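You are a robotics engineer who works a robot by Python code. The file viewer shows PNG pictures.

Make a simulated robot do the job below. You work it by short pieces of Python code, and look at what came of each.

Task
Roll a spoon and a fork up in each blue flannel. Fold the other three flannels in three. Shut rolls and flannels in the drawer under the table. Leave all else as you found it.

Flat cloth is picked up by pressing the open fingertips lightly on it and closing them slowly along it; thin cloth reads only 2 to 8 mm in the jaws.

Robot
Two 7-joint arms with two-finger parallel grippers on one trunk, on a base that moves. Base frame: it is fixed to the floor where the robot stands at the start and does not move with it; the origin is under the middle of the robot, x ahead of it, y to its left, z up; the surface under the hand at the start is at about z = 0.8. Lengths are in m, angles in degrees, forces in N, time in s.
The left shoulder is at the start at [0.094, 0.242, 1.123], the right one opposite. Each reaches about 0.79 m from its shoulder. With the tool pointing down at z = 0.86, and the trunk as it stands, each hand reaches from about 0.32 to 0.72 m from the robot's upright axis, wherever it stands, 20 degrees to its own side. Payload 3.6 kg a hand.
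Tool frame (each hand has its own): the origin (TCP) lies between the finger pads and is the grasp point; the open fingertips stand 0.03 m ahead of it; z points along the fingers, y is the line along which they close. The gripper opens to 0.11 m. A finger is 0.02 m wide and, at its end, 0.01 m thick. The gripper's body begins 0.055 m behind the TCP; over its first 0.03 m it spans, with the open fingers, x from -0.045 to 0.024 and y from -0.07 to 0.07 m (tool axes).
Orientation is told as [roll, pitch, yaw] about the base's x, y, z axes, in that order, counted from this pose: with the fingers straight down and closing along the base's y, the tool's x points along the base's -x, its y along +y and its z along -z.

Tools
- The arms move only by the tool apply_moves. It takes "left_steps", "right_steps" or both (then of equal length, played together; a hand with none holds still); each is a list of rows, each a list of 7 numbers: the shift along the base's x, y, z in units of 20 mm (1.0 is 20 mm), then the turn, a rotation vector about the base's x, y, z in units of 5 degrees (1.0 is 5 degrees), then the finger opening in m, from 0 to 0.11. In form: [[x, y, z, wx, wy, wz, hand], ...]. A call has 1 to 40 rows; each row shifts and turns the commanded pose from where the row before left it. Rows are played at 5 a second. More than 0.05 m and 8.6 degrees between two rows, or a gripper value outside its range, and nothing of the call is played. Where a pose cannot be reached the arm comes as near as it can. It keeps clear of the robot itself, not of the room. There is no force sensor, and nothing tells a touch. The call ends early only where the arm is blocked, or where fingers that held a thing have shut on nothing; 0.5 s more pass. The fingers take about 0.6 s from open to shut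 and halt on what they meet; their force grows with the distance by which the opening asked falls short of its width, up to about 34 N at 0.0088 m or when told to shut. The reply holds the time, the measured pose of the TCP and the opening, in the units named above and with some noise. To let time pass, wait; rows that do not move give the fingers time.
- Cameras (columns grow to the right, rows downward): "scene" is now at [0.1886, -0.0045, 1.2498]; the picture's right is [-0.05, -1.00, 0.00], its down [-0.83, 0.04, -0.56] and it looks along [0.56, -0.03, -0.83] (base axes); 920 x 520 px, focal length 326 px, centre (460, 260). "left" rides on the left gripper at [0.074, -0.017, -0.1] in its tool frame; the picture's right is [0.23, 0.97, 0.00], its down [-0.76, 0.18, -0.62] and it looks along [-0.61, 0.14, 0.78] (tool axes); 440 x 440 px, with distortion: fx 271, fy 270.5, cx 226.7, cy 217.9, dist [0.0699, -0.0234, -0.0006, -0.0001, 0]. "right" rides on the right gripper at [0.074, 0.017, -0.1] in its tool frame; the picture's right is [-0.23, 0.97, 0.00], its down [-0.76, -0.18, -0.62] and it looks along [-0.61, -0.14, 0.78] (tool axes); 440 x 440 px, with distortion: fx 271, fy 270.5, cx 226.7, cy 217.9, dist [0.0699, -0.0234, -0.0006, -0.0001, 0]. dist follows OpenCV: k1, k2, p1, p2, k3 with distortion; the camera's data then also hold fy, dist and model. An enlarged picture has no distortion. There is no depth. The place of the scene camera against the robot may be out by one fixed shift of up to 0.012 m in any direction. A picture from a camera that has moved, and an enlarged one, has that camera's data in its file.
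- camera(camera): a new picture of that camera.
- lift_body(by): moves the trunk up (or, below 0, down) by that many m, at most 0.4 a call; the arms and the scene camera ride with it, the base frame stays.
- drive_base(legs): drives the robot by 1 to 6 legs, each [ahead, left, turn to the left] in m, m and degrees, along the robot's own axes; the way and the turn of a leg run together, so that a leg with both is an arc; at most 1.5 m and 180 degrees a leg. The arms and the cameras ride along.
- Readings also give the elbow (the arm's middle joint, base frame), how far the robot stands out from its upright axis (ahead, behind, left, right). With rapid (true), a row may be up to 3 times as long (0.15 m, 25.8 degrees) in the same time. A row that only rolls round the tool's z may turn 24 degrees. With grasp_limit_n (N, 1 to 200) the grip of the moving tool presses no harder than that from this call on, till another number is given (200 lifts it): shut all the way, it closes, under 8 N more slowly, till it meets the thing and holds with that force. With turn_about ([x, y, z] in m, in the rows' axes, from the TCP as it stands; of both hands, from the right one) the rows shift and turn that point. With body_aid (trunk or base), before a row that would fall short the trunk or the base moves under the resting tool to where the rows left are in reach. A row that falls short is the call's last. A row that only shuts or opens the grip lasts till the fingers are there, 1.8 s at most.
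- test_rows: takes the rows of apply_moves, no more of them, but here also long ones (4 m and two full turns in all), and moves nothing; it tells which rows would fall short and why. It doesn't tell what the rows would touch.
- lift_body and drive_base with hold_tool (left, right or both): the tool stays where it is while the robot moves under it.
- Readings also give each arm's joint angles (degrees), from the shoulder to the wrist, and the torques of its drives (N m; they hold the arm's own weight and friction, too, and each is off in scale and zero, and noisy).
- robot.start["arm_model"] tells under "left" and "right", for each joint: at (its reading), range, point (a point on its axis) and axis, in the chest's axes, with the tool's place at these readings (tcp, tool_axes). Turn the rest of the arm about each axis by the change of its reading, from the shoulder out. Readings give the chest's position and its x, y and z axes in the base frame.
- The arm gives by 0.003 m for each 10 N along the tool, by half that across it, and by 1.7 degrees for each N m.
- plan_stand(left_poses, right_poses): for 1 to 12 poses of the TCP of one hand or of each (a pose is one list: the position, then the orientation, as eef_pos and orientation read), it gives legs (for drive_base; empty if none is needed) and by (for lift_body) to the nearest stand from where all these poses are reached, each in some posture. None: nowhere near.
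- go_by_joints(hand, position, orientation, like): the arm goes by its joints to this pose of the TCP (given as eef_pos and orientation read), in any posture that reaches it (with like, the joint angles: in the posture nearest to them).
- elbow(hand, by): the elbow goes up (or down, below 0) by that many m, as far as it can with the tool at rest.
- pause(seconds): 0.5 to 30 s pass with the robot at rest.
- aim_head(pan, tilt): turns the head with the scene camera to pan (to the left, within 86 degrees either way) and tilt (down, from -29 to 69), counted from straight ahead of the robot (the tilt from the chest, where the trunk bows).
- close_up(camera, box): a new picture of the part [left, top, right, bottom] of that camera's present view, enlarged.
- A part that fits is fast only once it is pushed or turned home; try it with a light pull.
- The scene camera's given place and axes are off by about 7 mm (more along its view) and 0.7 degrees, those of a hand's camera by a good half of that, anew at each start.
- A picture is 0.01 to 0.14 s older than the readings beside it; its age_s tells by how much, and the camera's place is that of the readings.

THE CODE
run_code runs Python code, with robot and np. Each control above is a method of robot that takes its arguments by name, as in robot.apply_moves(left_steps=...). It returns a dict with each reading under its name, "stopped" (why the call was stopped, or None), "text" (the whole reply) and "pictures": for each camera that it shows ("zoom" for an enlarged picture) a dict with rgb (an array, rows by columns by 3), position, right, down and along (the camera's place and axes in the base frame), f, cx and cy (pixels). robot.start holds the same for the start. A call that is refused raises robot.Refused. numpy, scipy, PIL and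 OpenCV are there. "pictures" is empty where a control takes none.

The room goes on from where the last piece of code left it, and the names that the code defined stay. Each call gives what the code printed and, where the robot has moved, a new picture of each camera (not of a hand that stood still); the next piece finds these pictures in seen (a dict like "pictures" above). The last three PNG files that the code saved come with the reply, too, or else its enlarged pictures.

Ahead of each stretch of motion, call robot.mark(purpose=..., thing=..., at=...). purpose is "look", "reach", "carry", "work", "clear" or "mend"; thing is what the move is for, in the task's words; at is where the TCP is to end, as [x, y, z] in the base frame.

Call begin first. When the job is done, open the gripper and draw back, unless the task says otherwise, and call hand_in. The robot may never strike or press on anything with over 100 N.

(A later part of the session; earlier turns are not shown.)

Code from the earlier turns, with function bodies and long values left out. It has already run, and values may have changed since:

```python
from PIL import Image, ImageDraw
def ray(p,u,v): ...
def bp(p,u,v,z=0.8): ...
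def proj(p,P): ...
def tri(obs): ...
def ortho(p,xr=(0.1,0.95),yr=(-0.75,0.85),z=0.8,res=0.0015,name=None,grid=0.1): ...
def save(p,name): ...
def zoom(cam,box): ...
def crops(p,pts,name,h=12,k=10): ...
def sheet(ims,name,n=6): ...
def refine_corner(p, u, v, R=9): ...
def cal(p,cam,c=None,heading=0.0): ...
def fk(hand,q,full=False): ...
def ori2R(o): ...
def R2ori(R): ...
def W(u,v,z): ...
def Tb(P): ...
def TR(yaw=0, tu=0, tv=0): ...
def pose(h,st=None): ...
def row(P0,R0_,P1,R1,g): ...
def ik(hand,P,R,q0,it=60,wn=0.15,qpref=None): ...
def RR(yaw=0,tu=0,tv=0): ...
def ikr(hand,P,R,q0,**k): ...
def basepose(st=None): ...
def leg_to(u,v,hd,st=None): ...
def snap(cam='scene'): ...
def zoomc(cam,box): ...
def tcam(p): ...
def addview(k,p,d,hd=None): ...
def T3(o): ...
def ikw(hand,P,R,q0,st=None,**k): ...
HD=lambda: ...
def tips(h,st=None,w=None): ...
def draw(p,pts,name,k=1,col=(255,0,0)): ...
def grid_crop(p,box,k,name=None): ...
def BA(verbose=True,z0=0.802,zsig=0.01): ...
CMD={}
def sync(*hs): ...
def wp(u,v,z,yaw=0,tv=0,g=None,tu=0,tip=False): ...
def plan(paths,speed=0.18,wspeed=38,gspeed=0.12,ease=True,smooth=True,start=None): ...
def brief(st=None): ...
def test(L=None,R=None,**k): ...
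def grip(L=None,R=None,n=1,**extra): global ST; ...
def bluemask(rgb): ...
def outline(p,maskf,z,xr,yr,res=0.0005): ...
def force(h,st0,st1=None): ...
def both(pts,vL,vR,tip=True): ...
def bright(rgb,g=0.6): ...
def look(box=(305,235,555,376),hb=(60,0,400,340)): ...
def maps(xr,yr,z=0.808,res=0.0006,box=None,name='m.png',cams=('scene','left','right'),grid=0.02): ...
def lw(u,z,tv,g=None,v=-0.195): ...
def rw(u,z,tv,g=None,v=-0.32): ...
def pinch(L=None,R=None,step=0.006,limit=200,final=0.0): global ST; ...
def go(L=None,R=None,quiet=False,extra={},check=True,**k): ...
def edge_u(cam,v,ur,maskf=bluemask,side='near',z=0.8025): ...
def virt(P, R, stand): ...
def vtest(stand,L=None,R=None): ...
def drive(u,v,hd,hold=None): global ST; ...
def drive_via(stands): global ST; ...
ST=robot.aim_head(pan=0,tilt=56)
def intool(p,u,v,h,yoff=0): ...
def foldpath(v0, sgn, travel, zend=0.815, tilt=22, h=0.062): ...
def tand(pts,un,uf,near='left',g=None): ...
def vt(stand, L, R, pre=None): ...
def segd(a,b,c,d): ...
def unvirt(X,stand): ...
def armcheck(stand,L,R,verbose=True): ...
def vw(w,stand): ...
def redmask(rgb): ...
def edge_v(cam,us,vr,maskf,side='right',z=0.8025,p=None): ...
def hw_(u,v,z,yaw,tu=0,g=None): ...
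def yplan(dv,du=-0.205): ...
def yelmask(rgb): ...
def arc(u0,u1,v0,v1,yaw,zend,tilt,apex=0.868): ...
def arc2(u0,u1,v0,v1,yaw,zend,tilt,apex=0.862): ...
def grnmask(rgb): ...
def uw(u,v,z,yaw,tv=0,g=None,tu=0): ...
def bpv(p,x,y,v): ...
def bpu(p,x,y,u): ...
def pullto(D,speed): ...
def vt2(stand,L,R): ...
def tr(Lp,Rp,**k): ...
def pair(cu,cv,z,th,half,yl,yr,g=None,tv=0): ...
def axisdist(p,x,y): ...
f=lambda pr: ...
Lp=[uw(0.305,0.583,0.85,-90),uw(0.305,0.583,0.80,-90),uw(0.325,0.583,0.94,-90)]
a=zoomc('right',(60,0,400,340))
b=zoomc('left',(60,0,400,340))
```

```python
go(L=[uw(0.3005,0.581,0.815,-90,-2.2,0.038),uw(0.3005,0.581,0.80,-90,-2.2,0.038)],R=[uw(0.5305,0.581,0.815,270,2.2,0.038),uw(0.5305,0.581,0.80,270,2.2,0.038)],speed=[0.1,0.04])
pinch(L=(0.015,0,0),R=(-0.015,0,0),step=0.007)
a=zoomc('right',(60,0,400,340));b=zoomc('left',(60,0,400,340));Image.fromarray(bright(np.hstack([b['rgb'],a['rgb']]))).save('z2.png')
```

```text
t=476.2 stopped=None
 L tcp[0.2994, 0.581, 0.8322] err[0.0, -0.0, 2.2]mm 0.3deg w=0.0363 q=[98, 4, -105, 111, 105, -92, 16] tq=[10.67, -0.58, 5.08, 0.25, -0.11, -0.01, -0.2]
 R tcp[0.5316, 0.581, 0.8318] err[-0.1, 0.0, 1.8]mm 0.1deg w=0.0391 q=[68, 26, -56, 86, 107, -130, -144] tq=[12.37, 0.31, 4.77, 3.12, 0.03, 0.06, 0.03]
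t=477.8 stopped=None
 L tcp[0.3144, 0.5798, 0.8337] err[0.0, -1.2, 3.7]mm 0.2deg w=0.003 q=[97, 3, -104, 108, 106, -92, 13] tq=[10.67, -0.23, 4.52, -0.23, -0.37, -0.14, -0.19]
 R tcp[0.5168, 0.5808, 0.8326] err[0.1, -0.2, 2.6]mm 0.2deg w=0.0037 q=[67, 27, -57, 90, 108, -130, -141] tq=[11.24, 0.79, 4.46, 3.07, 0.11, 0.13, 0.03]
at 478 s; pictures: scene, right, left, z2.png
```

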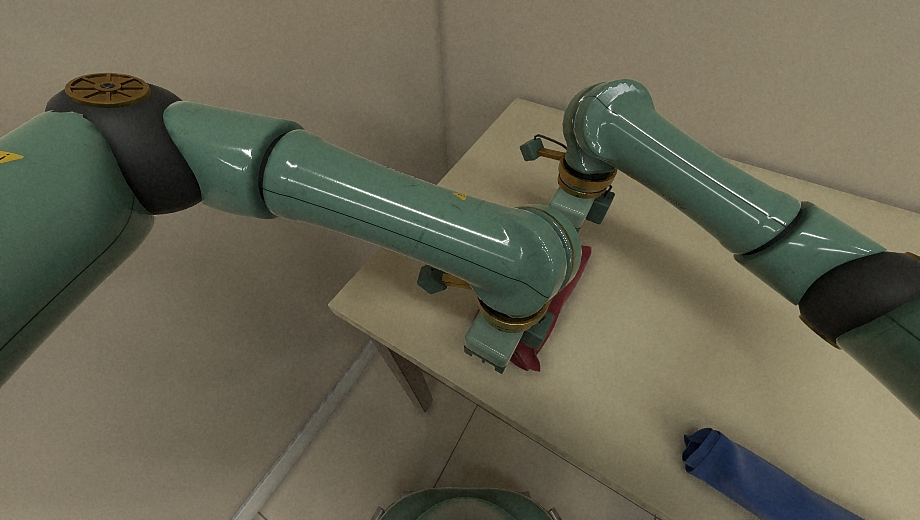

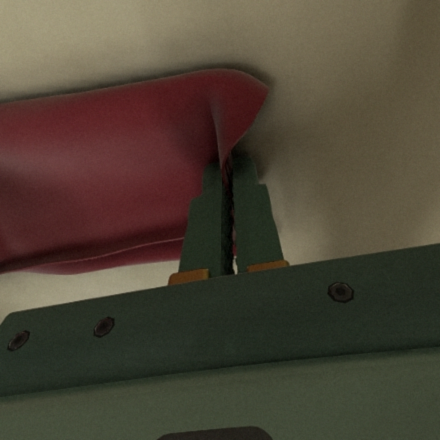

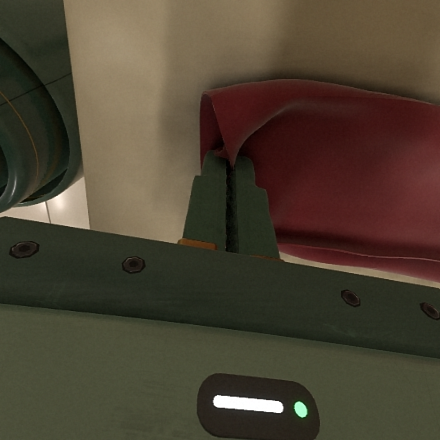

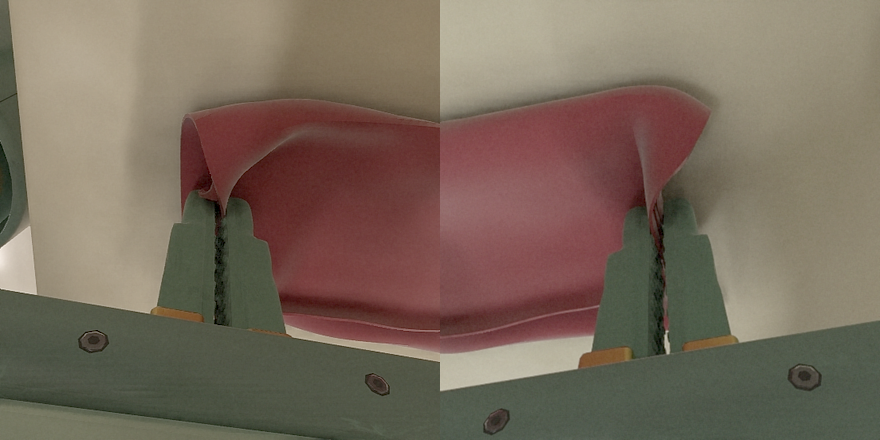

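```python
robot.mark(purpose='carry',thing='red flannel',at=W(0.115,-0.22,0.704).tolist())
l,r=pair(0.4155,0.581,0.86,180,0.096,-270,90)
print(np.round(Tb(l[0]),3),np.round(Tb(r[0]),3))
go(L=[l],R=[r],speed=0.09)
a=zoomc('right',(0,0,440,440));b=zoomc('left',(0,0,440,440));Image.fromarray(bright(np.hstack([b['rgb'],a['rgb']]))).save('z2.png')
Z=zoomc('scene',(430,200,680,400));Image.fromarray(bright(Z['rgb'])).save('z1.png')
```

```text
[0.32  0.581 0.89 ] [0.511 0.581 0.89 ]
t=479.5 stopped=None
 L tcp[0.3197, 0.5806, 0.8894] err[0.2, -0.4, -0.6]mm 0.4deg w=0.0028 q=[104, 2, -100, 107, 119, -96, 13] tq=[12.72, 0.08, 7.05, 0.12, 0.02, -0.08, -0.15]
 R tcp[0.5115, 0.5806, 0.8894] err[0.0, -0.4, -0.6]mm 0.2deg w=0.0035 q=[76, 30, -61, 96, 119, -135, -132] tq=[13.7, -0.02, 6.4, 2.53, -0.1, -0.01, -0.05]
at 480 s; pictures: scene, right, left, z2.png, z1.png
```

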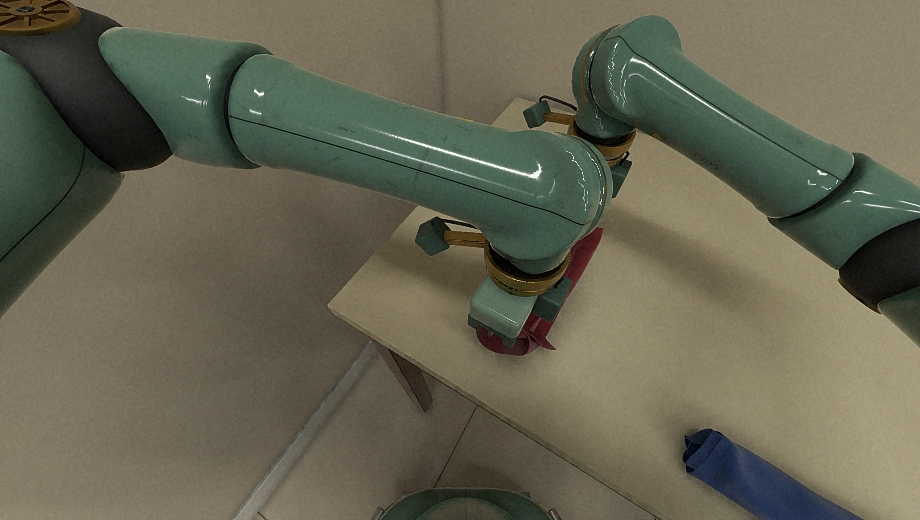

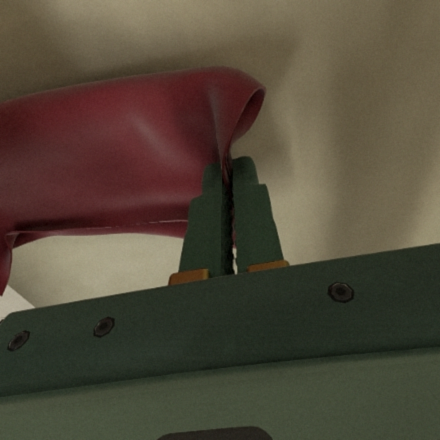

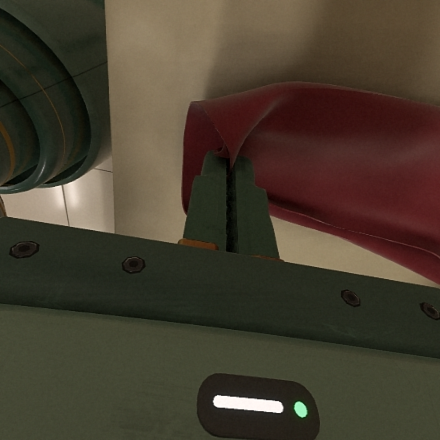

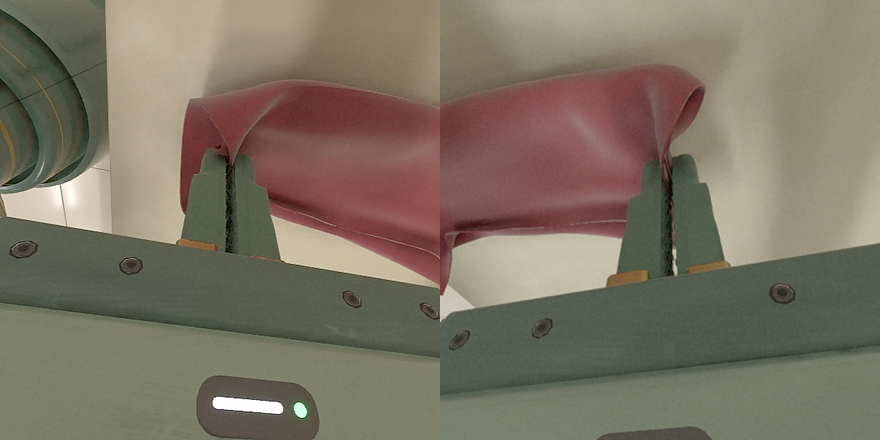

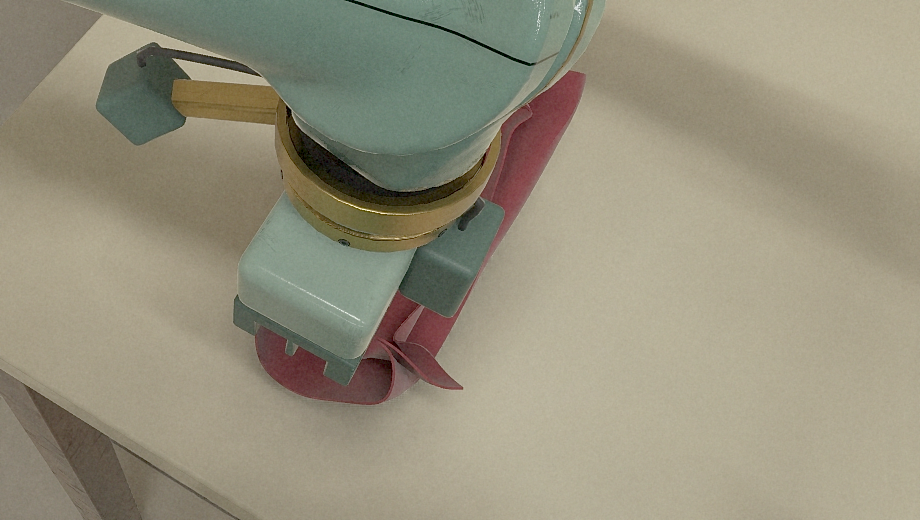

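```python
l,r=pair(0.4155,0.581,0.94,180,0.092,-270,90)
go(L=[l],R=[r],speed=0.11,quiet=True)
drive_via([(-0.31,0.40,10),(-0.335,-0.30,0)]);brief()
print(ST['text'][-500:])
```

```text
stopped None base [-0.336 -0.307  0.3  ]
t=487.4 stopped=None
 L tcp[0.0349, -0.3632, 0.9689] err[0.0, 0.0, 0.0]mm 0.0deg w=0.0028 q=[114, 3, -94, 106, 132, -100, 12] tq=[13.14, 0.2, 6.92, -1.18, 0.09, -0.17, -0.19]
 R tcp[0.1929, -0.4563, 0.9695] err[0.0, 0.0, 0.0]mm 0.0deg w=0.0035 q=[89, 31, -66, 97, 134, -140, -124] tq=[13.77, 0.29, 6.7, 1.22, -0.1, 0.01, 0.07]
, 0.0, -110.5]
right_grip_width: 0.0035
right_joint angles: [89.3, 30.8, -65.6, 96.7, 134.3, -139.6, -123.9]
right_joint torques: [13.77, 0.29, 6.7, 1.22, -0.1, 0.01, 0.07]
right_elbow: [0.154, -0.6691, 1.072]
trunk travel left (down, up): [-0.239, 0.524]
robot x, y, heading: [-0.2797, -0.3597, 10.0]
stands out: [0.6, 0.31, 0.3, 0.45]
chest position: [-0.2036, -0.3476, 1.1262]
chest axes: [[0.9633, 0.1699, -0.2077], [-0.1736, 0.9848, 0.0004], [0.2047, 0.0357, 0.9782]]
head pan, tilt: [0.1, 56.0]
at 487 s; pictures: scene, right, left
```

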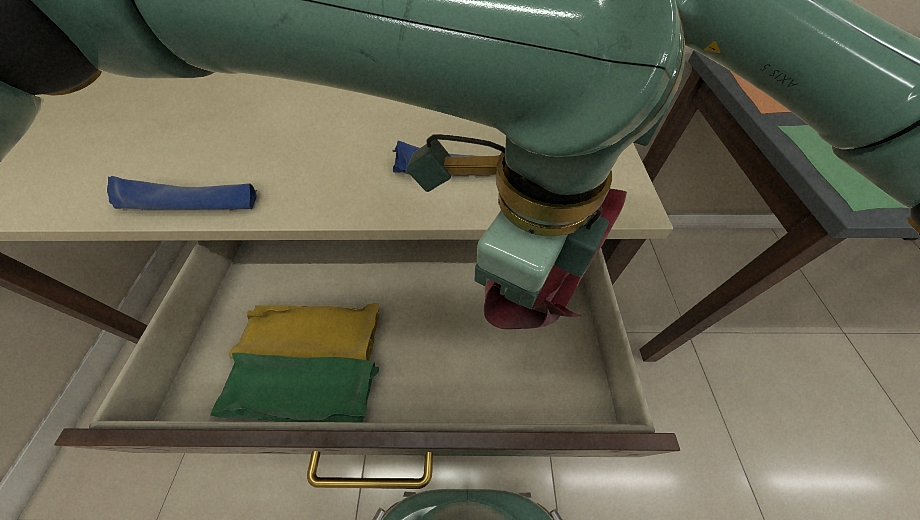

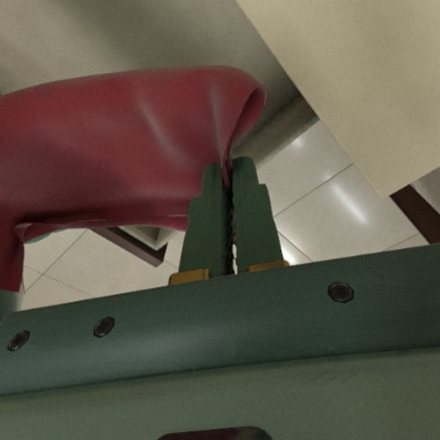

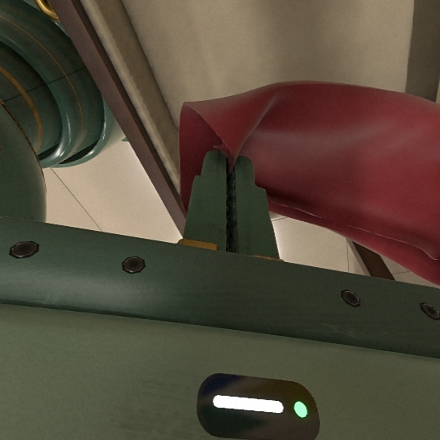

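```python
maps((-0.12,0.40),(-0.60,0.24),z=0.672,res=0.0008,cams=('scene',),grid=0.04)
Z=zoomc('scene',(190,290,430,430));Image.fromarray(bright(Z['rgb'])).save('z1.png')
p=snap()
print('table edge',[np.round(Tb(bp(p,x,y,0.80)),3) for x,y in((100,232),(400,231),(660,229))])
print('panel top inner/outer',[np.round(Tb(bp(p,x,y,0.767)),3) for x,y in((65,429),(55,445),(676,434),(679,451))])
print('back',[np.round(Tb(bp(p,x,y,0.667)),3) for x,y in((232,263),(400,263))])
```

```text
table edge [array([0.238, 0.336, 0.8  ]), array([ 0.238, -0.195,  0.8  ]), array([ 0.241, -0.641,  0.8  ])]
panel top inner/outer [array([-0.068,  0.215,  0.767]), array([-0.086,  0.215,  0.767]), array([-0.066, -0.574,  0.767]), array([-0.085, -0.571,  0.767])]
back [array([0.261, 0.19 , 0.667]), array([ 0.261, -0.17 ,  0.667])]
at 487 s; pictures: m.png, z1.png
```

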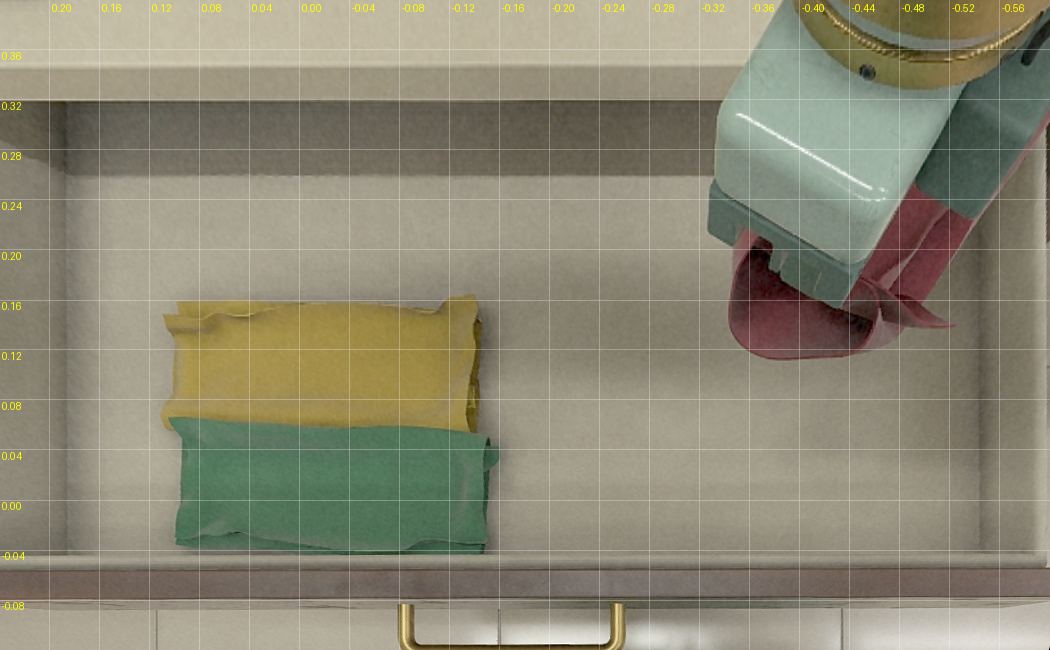

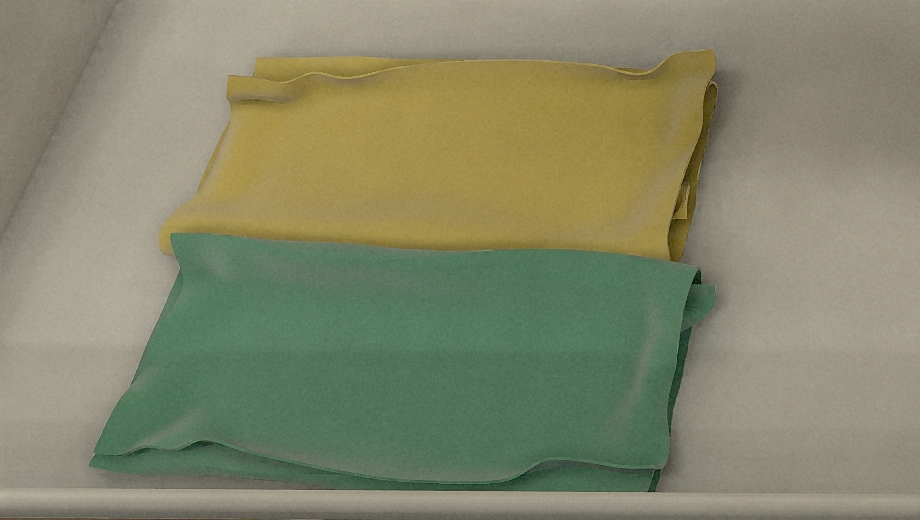

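```python
robot.mark(purpose='carry',thing='red flannel',at=W(0.135,-0.235,0.704).tolist())
pts=[pair(0.118,-0.385,0.93,130,0.091,-270,90,tv=-2),pair(0.125,-0.355,0.90,108,0.091,-270,90,tv=-5),pair(0.135,-0.335,0.85,93,0.091,-270,90,tv=-8),pair(0.138,-0.33,0.79,90,0.091,-270,90,tv=-10),pair(0.14,-0.33,0.745,90,0.091,-270,90,tv=-10)]
L=[p[0] for p in pts];R=[p[1] for p in pts]
armcheck(basepose(),L,R)
go(L=L,R=R,speed=[0.14,0.14,0.13,0.11,0.07],wspeed=32)
a=zoomc('right',(0,0,440,440));b=zoomc('left',(0,0,440,440));Image.fromarray(bright(np.hstack([b['rgb'],a['rgb']]))).save('z2.png')
Z=zoomc('scene',(340,200,640,400));Image.fromarray(bright(Z['rgb'])).save('z1.png')
```

```text
elbL [ 0.07 -0.03  1.17] elbR [ 0.03 -0.71  1.12] d 0.182 (np.int64(1), np.int64(1)) [ 110   12  -93  112  128 -104   -9] [ 100   36  -82  103  128 -118 -113]
elbL [0.06 0.02 1.13] elbR [ 0.03 -0.71  1.12] d 0.182 (np.int64(1), np.int64(1)) [ 104   21  -93  114  120 -106  -36] [ 101   37  -90  111  119 -108  -89]
elbL [0.05 0.04 1.08] elbR [ 0.03 -0.7   1.09] d 0.182 (np.int64(1), np.int64(1)) [  95   25  -92  111  107 -105  -57] [  96   35  -94  115  106 -102  -70]
elbL [0.04 0.04 1.04] elbR [ 0.03 -0.7   1.05] d 0.182 (np.int64(1), np.int64(1)) [  86   25  -93  108   94 -102  -64] [ 87  34 -94 113  93 -99 -68]
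elbL [0.03 0.04 1.  ] elbR [ 0.02 -0.69  1.01] d 0.182 (np.int64(1), np.int64(1)) [ 79  24 -92 104  87 -99 -68] [ 79  33 -93 109  86 -96 -71]
t=491.9 stopped=None
 L tcp[0.1349, -0.2397, 0.7755] err[0.2, -0.7, 1.0]mm 0.2deg w=0.0025 q=[76, 24, -89, 104, 87, -102, -68] tq=[14.06, -1.44, 6.62, 2.39, -0.18, -0.26, -0.17]
 R tcp[0.1347, -0.4202, 0.7743] err[-0.1, 0.8, -0.2]mm 0.3deg w=0.0037 q=[68, 32, -79, 109, 85, -107, -72] tq=[12.21, -0.08, 6.05, 3.22, -0.23, -0.06, 0.06]
at 492 s; pictures: scene, right, left, z2.png, z1.png
```

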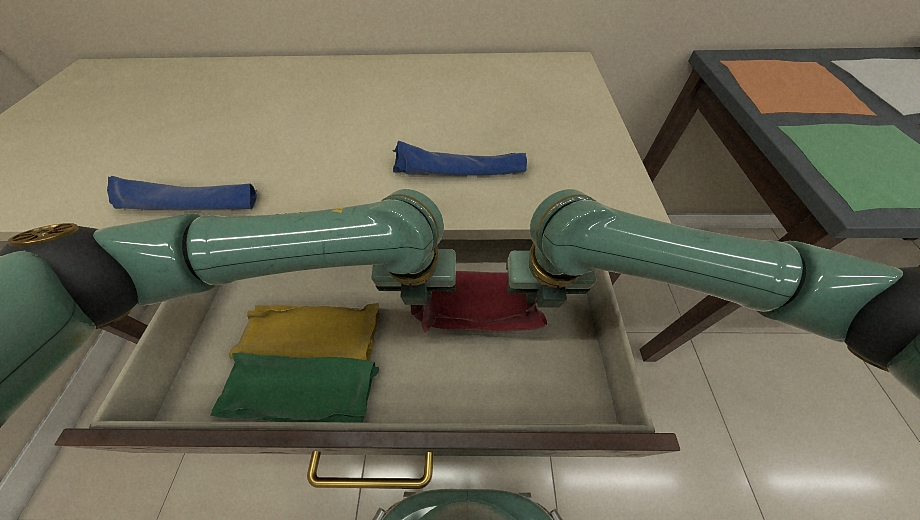

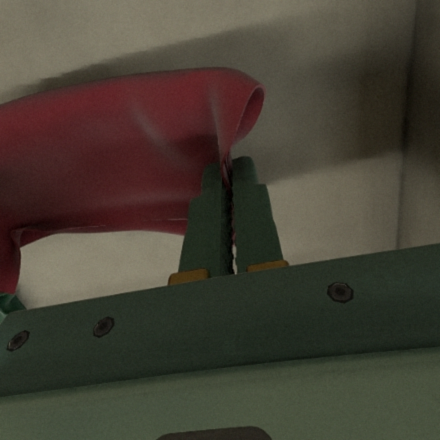

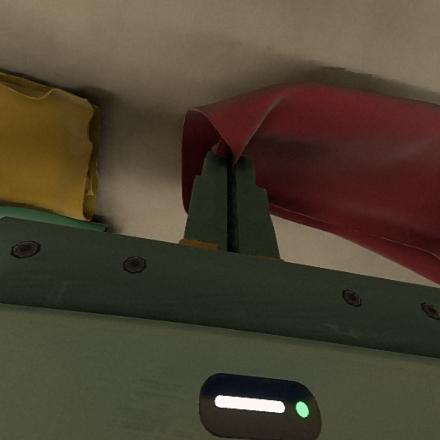

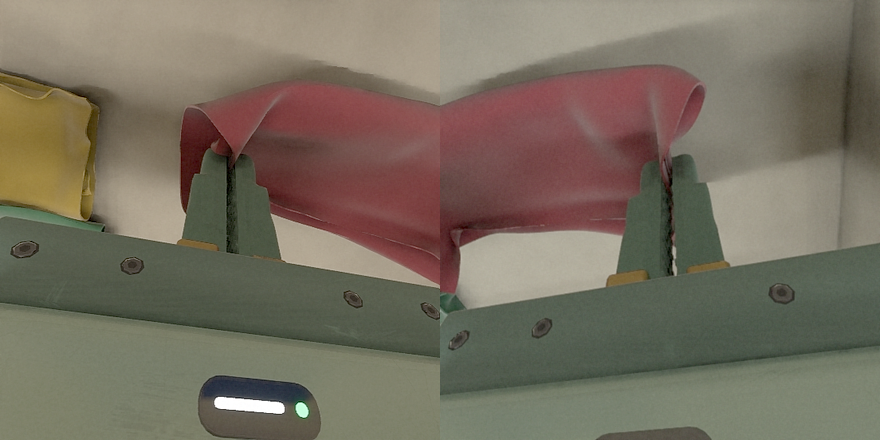

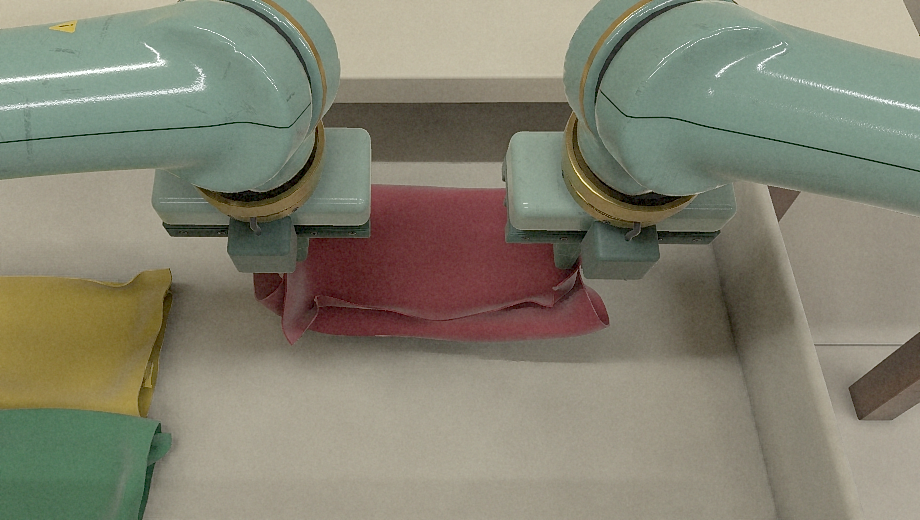

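```python
st0=ST
pts=[pair(0.14,-0.33,0.695,90,0.093,-270,90,tv=-10),pair(0.14,-0.33,0.677,90,0.098,-270,90,tv=-10)]
go(L=[p[0] for p in pts],R=[p[1] for p in pts],speed=[0.05,0.035])
a=zoomc('right',(0,0,440,440));b=zoomc('left',(0,0,440,440));Image.fromarray(bright(np.hstack([b['rgb'],a['rgb']]))).save('z2.png')
Z=zoomc('scene',(340,220,640,400));Image.fromarray(bright(Z['rgb'])).save('z1.png')
```

```text
t=494.2 stopped=None
 L tcp[0.134, -0.2319, 0.707] err[-0.7, 0.1, 0.5]mm 0.2deg w=0.0025 q=[68, 24, -90, 96, 76, -93, -75] tq=[13.2, -0.58, 5.97, 3.22, -0.15, -0.28, -0.15]
 R tcp[0.1344, -0.4273, 0.7062] err[-0.4, 0.7, -0.3]mm 0.1deg w=0.0037 q=[60, 31, -80, 101, 73, -97, -81] tq=[11.38, 0.21, 5.44, 3.33, -0.21, -0.13, 0.1]
at 494 s; pictures: scene, right, left, z2.png, z1.png
```

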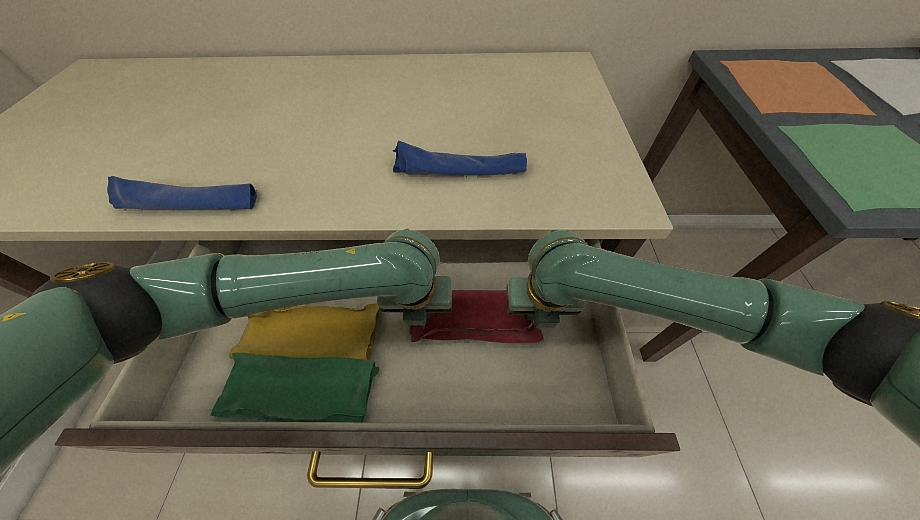

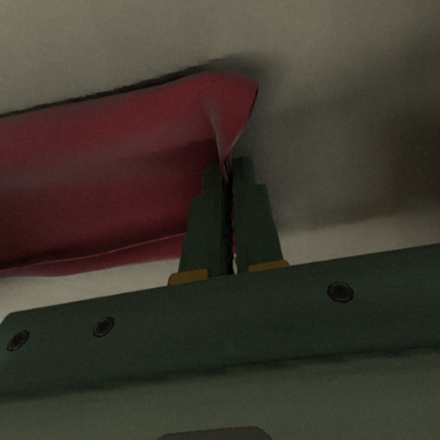

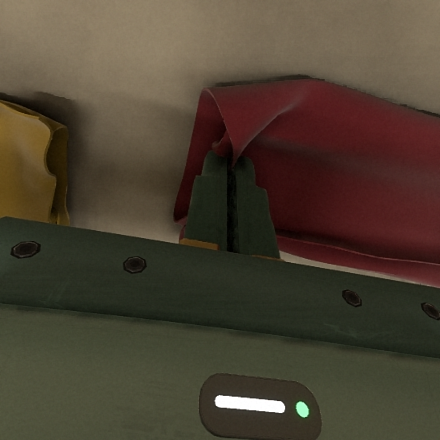

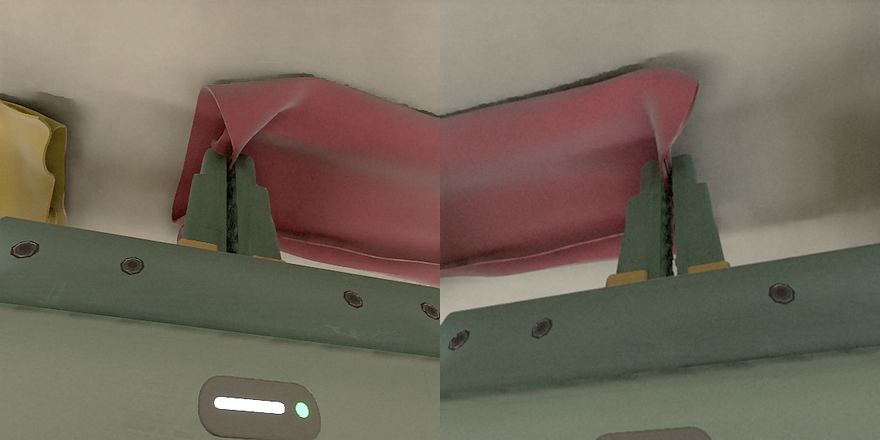

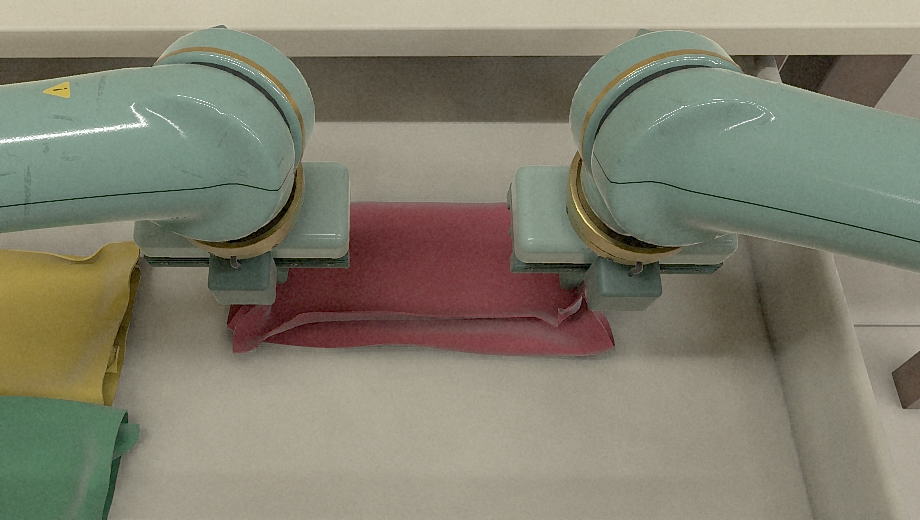

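```python
robot.mark(purpose='clear',thing='red flannel',at=W(0.13,-0.195,0.77).tolist())
pts=[pair(0.14,-0.33,0.676,90,0.109,-270,90,0.025,tv=-10),pair(0.14,-0.33,0.676,90,0.128,-270,90,0.025,tv=-10),pair(0.138,-0.33,0.695,90,0.134,-270,90,0.025,tv=-10),pair(0.13,-0.33,0.75,90,0.135,-270,90,0.025,tv=-10)]
go(L=[p[0] for p in pts],R=[p[1] for p in pts],speed=[0.03,0.035,0.06,0.12],gspeed=0.035)
a=zoomc('right',(0,0,440,440));b=zoomc('left',(0,0,440,440));Image.fromarray(bright(np.hstack([b['rgb'],a['rgb']]))).save('z2.png')
Z=zoomc('scene',(360,240,600,380));Image.fromarray(bright(Z['rgb'])).save('z1.png')
Z=zoomc('scene',(380,115,540,205));Image.fromarray(bright(Z['rgb'])).save('z3.png')
```

```text
t=497.1 stopped=None
 L tcp[0.1247, -0.195, 0.7802] err[-0.1, -0.0, 0.7]mm 0.2deg w=0.0255 q=[76, 33, -89, 111, 86, -101, -70] tq=[13.25, -0.7, 6.5, 2.27, -0.1, -0.2, -0.21]
 R tcp[0.1245, -0.4639, 0.7799] err[-0.3, 1.1, 0.4]mm 0.2deg w=0.026 q=[67, 41, -78, 114, 85, -105, -75] tq=[10.77, 1.68, 5.86, 3.2, -0.25, -0.11, 0.05]
at 497 s; pictures: scene, right, left, z2.png, z1.png, z3.png
```

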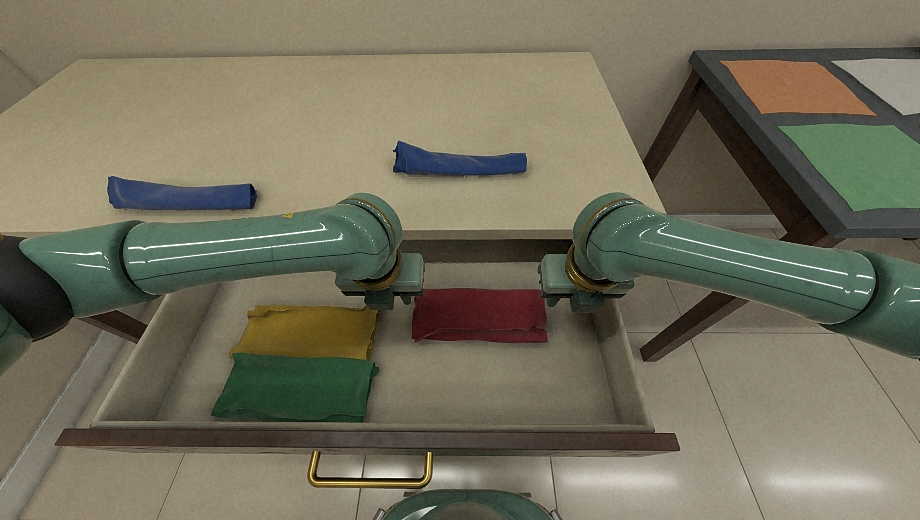

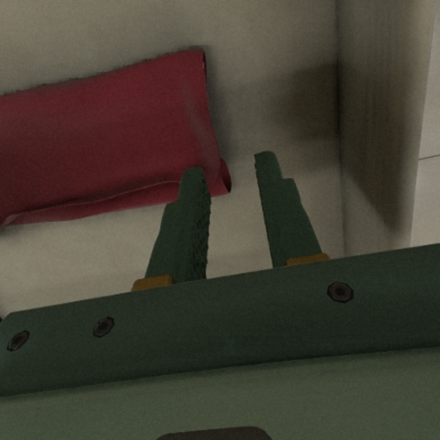

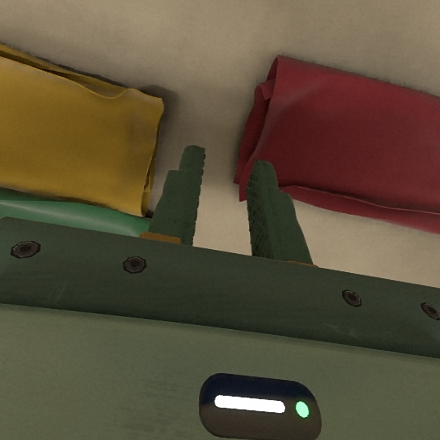

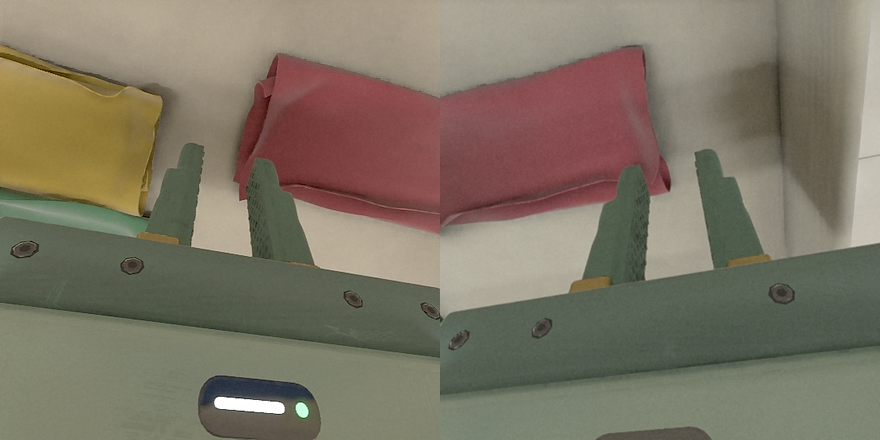

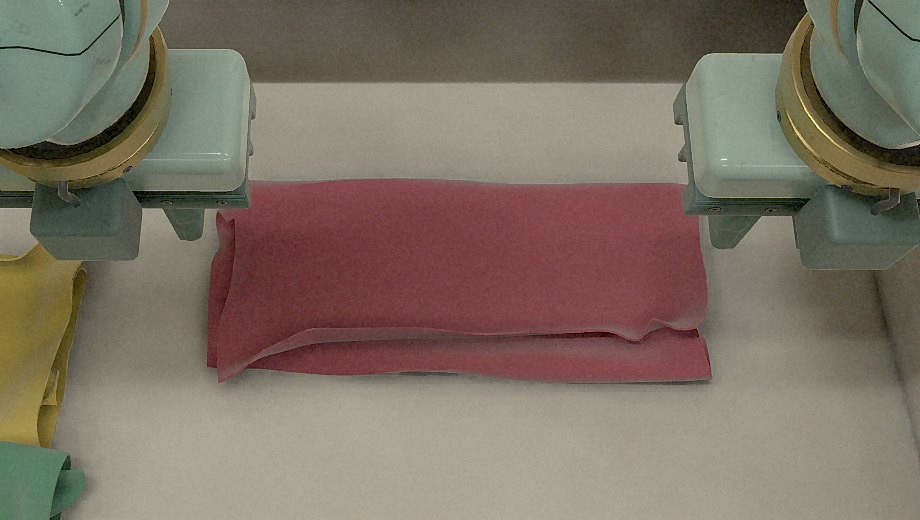

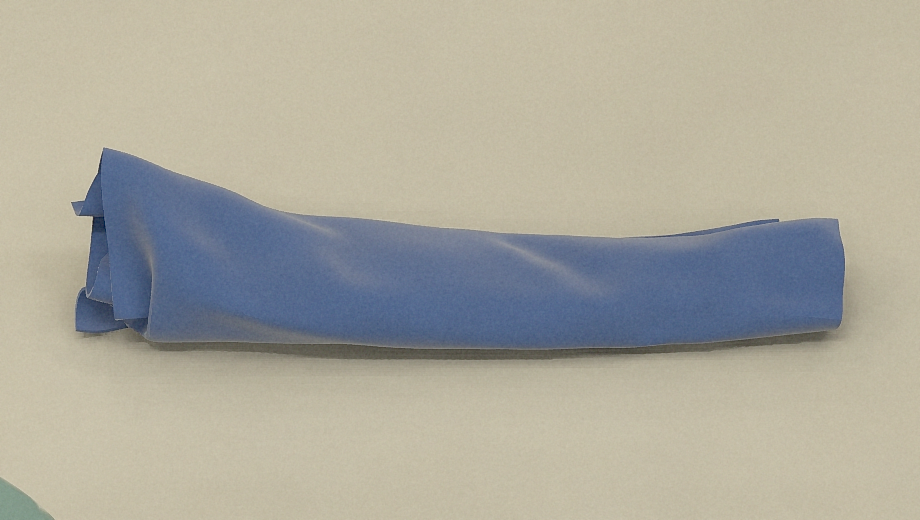

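```python
maps((0.33,0.50),(-0.48,-0.12),z=0.81,res=0.0004,cams=('scene',),name='m.png')
maps((0.25,0.40),(0.04,0.42),z=0.81,res=0.0004,cams=('scene',),name='m2.png')
maps((-0.08,0.28),(-0.58,-0.10),z=0.675,res=0.0007,cams=('scene',),name='m3.png')
for stand in [(-0.275,-0.35,2),(-0.285,-0.33,1),(-0.30,-0.31,0)]:
  for tv in (0,-5,-10):
    Lp=[uw(0.13,-0.19,0.86,-150,-10),uw(0.41,-0.178,0.85,-90,tv),uw(0.41,-0.178,0.803,-90,tv)]
    Rp=[uw(0.13,-0.46,0.86,150,-10),uw(0.40,-0.42,0.85,90,tv),uw(0.40,-0.42,0.802,90,tv)]
    print(tv,end=' ');t=vt2(stand,Lp,Rp)
```

```text
0 [-0.275 -0.35   2.   ] left hand would fall short: row 3 (row 3: the arm is stretched; short by 0.035 m and 0.0 degrees; the last pose is in reach with the trunk moved by -0.1 m; with body_aid the robot looks for a place from which the rows are in reach)
-5 [-0.275 -0.35   2.   ] every row is in reach
-10 [-0.275 -0.35   2.   ] every row is in reach
0 [-0.285 -0.33   1.   ] left hand would fall short: row 2, 3 (row 2: the arm is stretched; short by 0.009 m and 2.0 degrees; the last pose is in reach with the trunk moved by -0.15 m; with body_aid the robot looks for a place from which the rows are in reach)
right hand would fall short: row 2, 3 (row 2: the arm is stretched; short by 0.005 m and 1.0 degrees; the last pose is in reach with the trunk moved by -0.15 m; with body_aid the robot looks for a place from which the rows are in reach)
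-5 [-0.285 -0.33   1.   ] every row is in reach
-10 [-0.285 -0.33   1.   ] every row is in reach
0 [-0.3  -0.31  0.  ] left hand would fall short: row 2, 3 (row 2: the arm is stretched; short by 0.021 m and 4.0 degrees; the last pose is in reach with the trunk moved by -0.2 m; with body_aid the robot looks for a place from which the rows are in reach)
right hand would fall short: row 2, 3 (row 2: the arm is stretched; short by 0.016 m and 3.0 degrees; the last pose is in reach with the trunk moved by -0.15 m; with body_aid the robot looks for a place from which the rows are in reach)
-5 [-0.3  -0.31  0.  ] left hand would fall short: row 2, 3 (row 2: the arm is stretched; short by 0.004 m and 1.0 degrees; the last pose is in reach with the trunk moved by -0.15 m; with body_aid the robot looks for a place from which the rows are in reach)
right hand would fall short: row 3 (row 3: the arm is stretched; short by 0.023 m and 0.0 degrees; the last pose is in reach with the trunk moved by -0.1 m; with body_aid the robot looks for a place from which the rows are in reach)
-10 [-0.3  -0.31  0.  ] every row is in reach
at 497 s; pictures: scene, m.png, m2.png, m3.png
```

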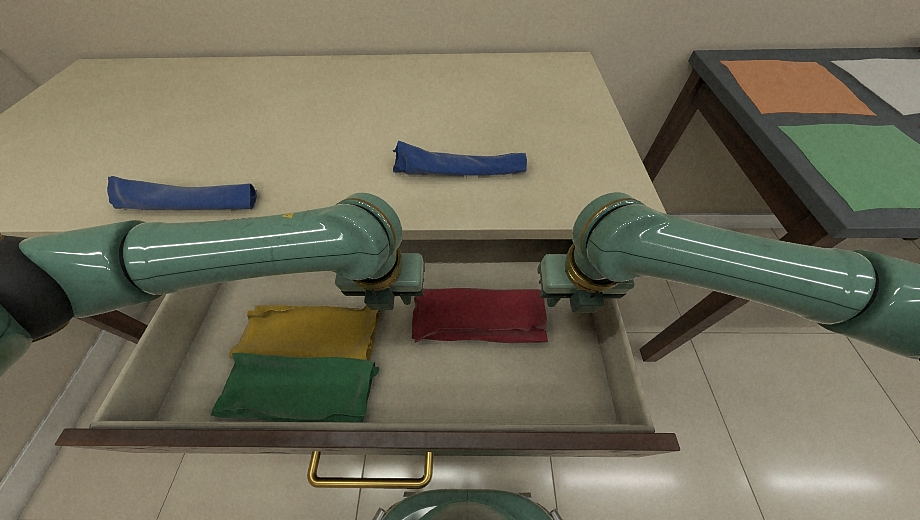

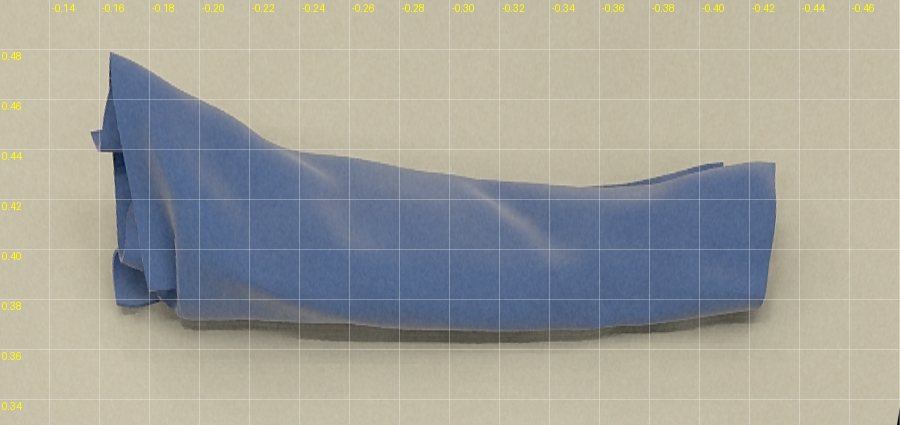

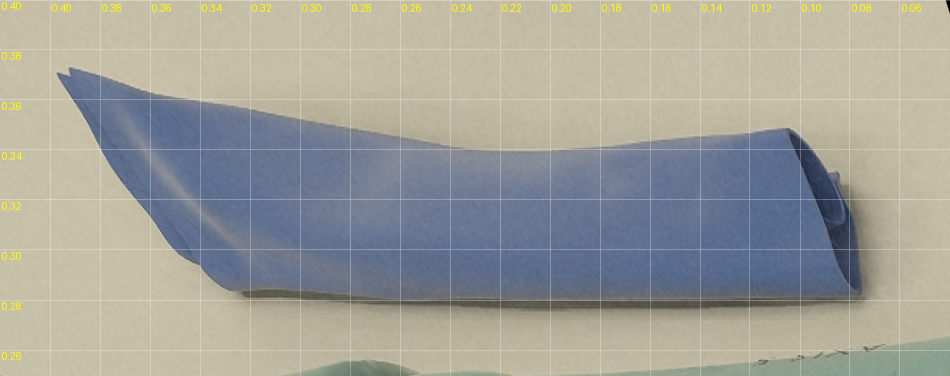

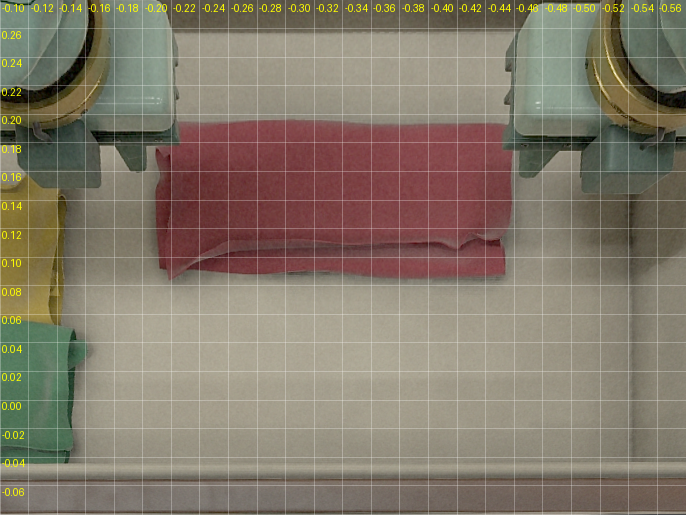

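```python
for stand in [(-0.292,-0.33,0),(-0.297,-0.33,0),(-0.302,-0.33,0)]:
  for tv in (-7,-9):
    Lp=[uw(0.13,-0.19,0.86,-150,-10),uw(0.41,-0.178,0.85,-90,tv),uw(0.41,-0.178,0.803,-90,tv)]
    Rp=[uw(0.13,-0.46,0.86,150,-10),uw(0.402,-0.418,0.85,90,tv),uw(0.402,-0.418,0.802,90,tv)]
    print(tv,end=' ');t=vt2(stand,Lp,Rp)
stand=(-0.292,-0.33,0)
Lp=[uw(0.13,-0.19,0.86,-150,-10),uw(0.2,-0.2,0.9,-90,-7),uw(0.06,-0.22,0.78,-90,-5),uw(0.035,-0.22,0.715,-90,5),uw(-0.018,-0.22,0.68,-90,25)]
Rp=[uw(0.13,-0.46,0.86,150,-10),uw(0.2,-0.44,0.9,90,-7),uw(0.06,-0.46,0.78,90,-5),uw(0.035,-0.46,0.715,90,5),uw(-0.018,-0.46,0.68,90,25)]
vt2(stand,Lp,Rp);o=armcheck(stand,Lp,Rp)
for l,r in o: print(np.round(l[5],3),np.round(r[5],3))
```

```text
-7 [-0.292 -0.33   0.   ] every row is in reach
-9 [-0.292 -0.33   0.   ] every row is in reach
-7 [-0.297 -0.33   0.   ] every row is in reach
-9 [-0.297 -0.33   0.   ] every row is in reach
-7 [-0.302 -0.33   0.   ] right hand would fall short: row 3 (row 3: the arm is stretched; short by 0.036 m and 0.0 degrees; the last pose is in reach with the trunk moved by -0.1 m; with body_aid the robot looks for a place from which the rows are in reach)
-9 [-0.302 -0.33   0.   ] every row is in reach
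[-0.292 -0.33   0.   ] every row is in reach
elbL [0.05 0.1  1.08] elbR [ 0.06 -0.75  1.07] d 0.27 (np.int64(1), np.int64(1)) [  93   42  -90  130  106 -108  -27] [  90   39  -87  129  107 -113  -24]
elbL [0.07 0.07 1.13] elbR [ 0.08 -0.72  1.12] d 0.24 (np.int64(1), np.int64(1)) [ 104   36  -93  112  116 -104   19] [ 102   32  -91  110  117 -106   22]
elbL [0.06 0.07 1.04] elbR [ 0.05 -0.75  1.04] d 0.24 (np.int64(1), np.int64(1)) [  86   35 -101  132   93 -103   42] [  84   39 -100  134   92 -103   40]
elbL [0.04 0.06 0.99] elbR [ 0.03 -0.74  0.99] d 0.24 (np.int64(1), np.int64(1)) [ 73  35 -99 123  92 -99  32] [ 72  38 -98 124  91 -99  30]
elbL [0.03 0.06 0.96] elbR [ 0.02 -0.73  0.96] d 0.24 (np.int64(1), np.int64(1)) [ 66  33 -97 111 106 -98  20] [ 65  36 -96 113 106 -98  18]
[ 0.092 -0.19   1.077] [ 0.092 -0.46   1.077]
[ 0.173 -0.2    1.118] [ 0.173 -0.44   1.118]
[ 0.041 -0.22   0.999] [ 0.041 -0.46   0.999]
[ 0.054 -0.22   0.934] [ 0.054 -0.46   0.934]
[ 0.075 -0.22   0.879] [ 0.075 -0.46   0.879]
at 497 s; pictures: scene
```

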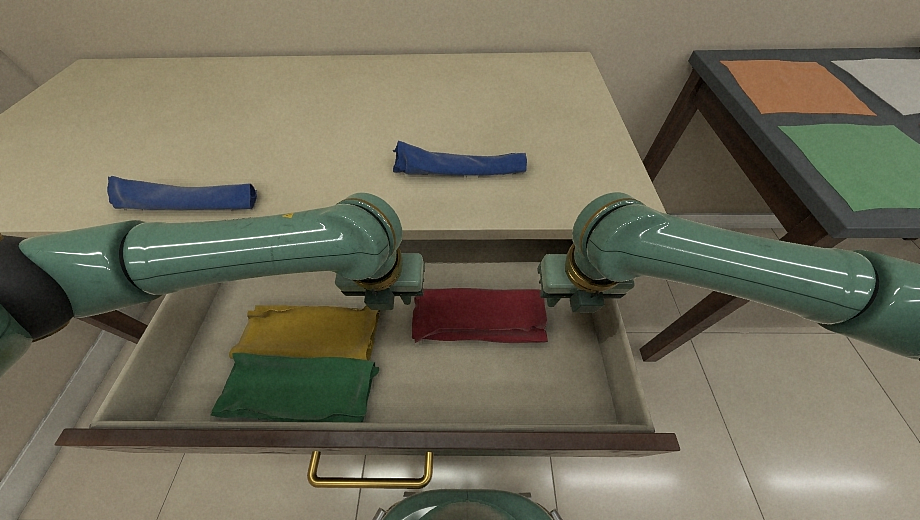

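```python
robot.mark(purpose='reach',thing='roll 1 (blue flannel with spoon and fork)',at=W(0.405,-0.178,0.834).tolist())
drive(-0.294,-0.33,0);brief()
l0=Tb(CMD['left'][0]);r0=Tb(CMD['right'][0])
Lp=[uw(l0[0]+0.012,l0[1]+0.005,0.81,-165,-10,0.03),uw(0.25,-0.195,0.865,-125,-8,0.05),uw(0.37,-0.178,0.868,-95,-7,0.066),uw(0.405,-0.175,0.858,-90,-7,0.07)]
Rp=[uw(r0[0]+0.012,r0[1]+0.005,0.81,165,-10,0.03),uw(0.25,-0.45,0.865,125,-8,0.05),uw(0.37,-0.425,0.86,95,-7,0.062),uw(0.40,-0.42,0.848,90,-7,0.066)]
go(L=Lp,R=Rp,speed=0.17,wspeed=45)
a=zoomc('right',(60,0,400,340));b=zoomc('left',(60,0,400,340));Image.fromarray(bright(np.hstack([b['rgb'],a['rgb']]))).save('z2.png')
maps((0.33,0.49),(-0.48,-0.12),z=0.81,res=0.0004,cams=('left','right'),name='m.png')
```

```text
stopped None base [-0.29  -0.333  0.   ]
t=498.6 stopped=None
 L tcp[0.1678, -0.2208, 0.7797] err[0.0, 0.0, 0.0]mm 0.0deg w=0.0255 q=[76, 33, -89, 111, 86, -101, -70] tq=[13.07, 0.1, 6.64, 2.59, -0.14, -0.19, -0.16]
 R tcp[0.1661, -0.4899, 0.7795] err[0.0, 0.0, 0.0]mm 0.0deg w=0.026 q=[67, 41, -78, 114, 85, -105, -75] tq=[11.22, 1.37, 5.96, 3.16, -0.17, -0.06, 0.02]
t=502.4 stopped=None
 L tcp[0.4012, -0.174, 0.8879] err[-0.1, 1.0, 0.1]mm 0.2deg w=0.0708 q=[94, 10, -81, 40, 107, -100, -30] tq=[18.96, -0.59, 4.41, 1.3, -0.07, -0.06, -0.17]
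 R tcp[0.3961, -0.4201, 0.8779] err[-0.3, -0.1, 0.1]mm 0.1deg w=0.0644 q=[92, 0, -75, 31, 100, -101, -28] tq=[17.38, -0.66, 3.44, 2.26, -0.04, -0.03, 0.05]
at 502 s; pictures: scene, right, left, z2.png, m.png
```

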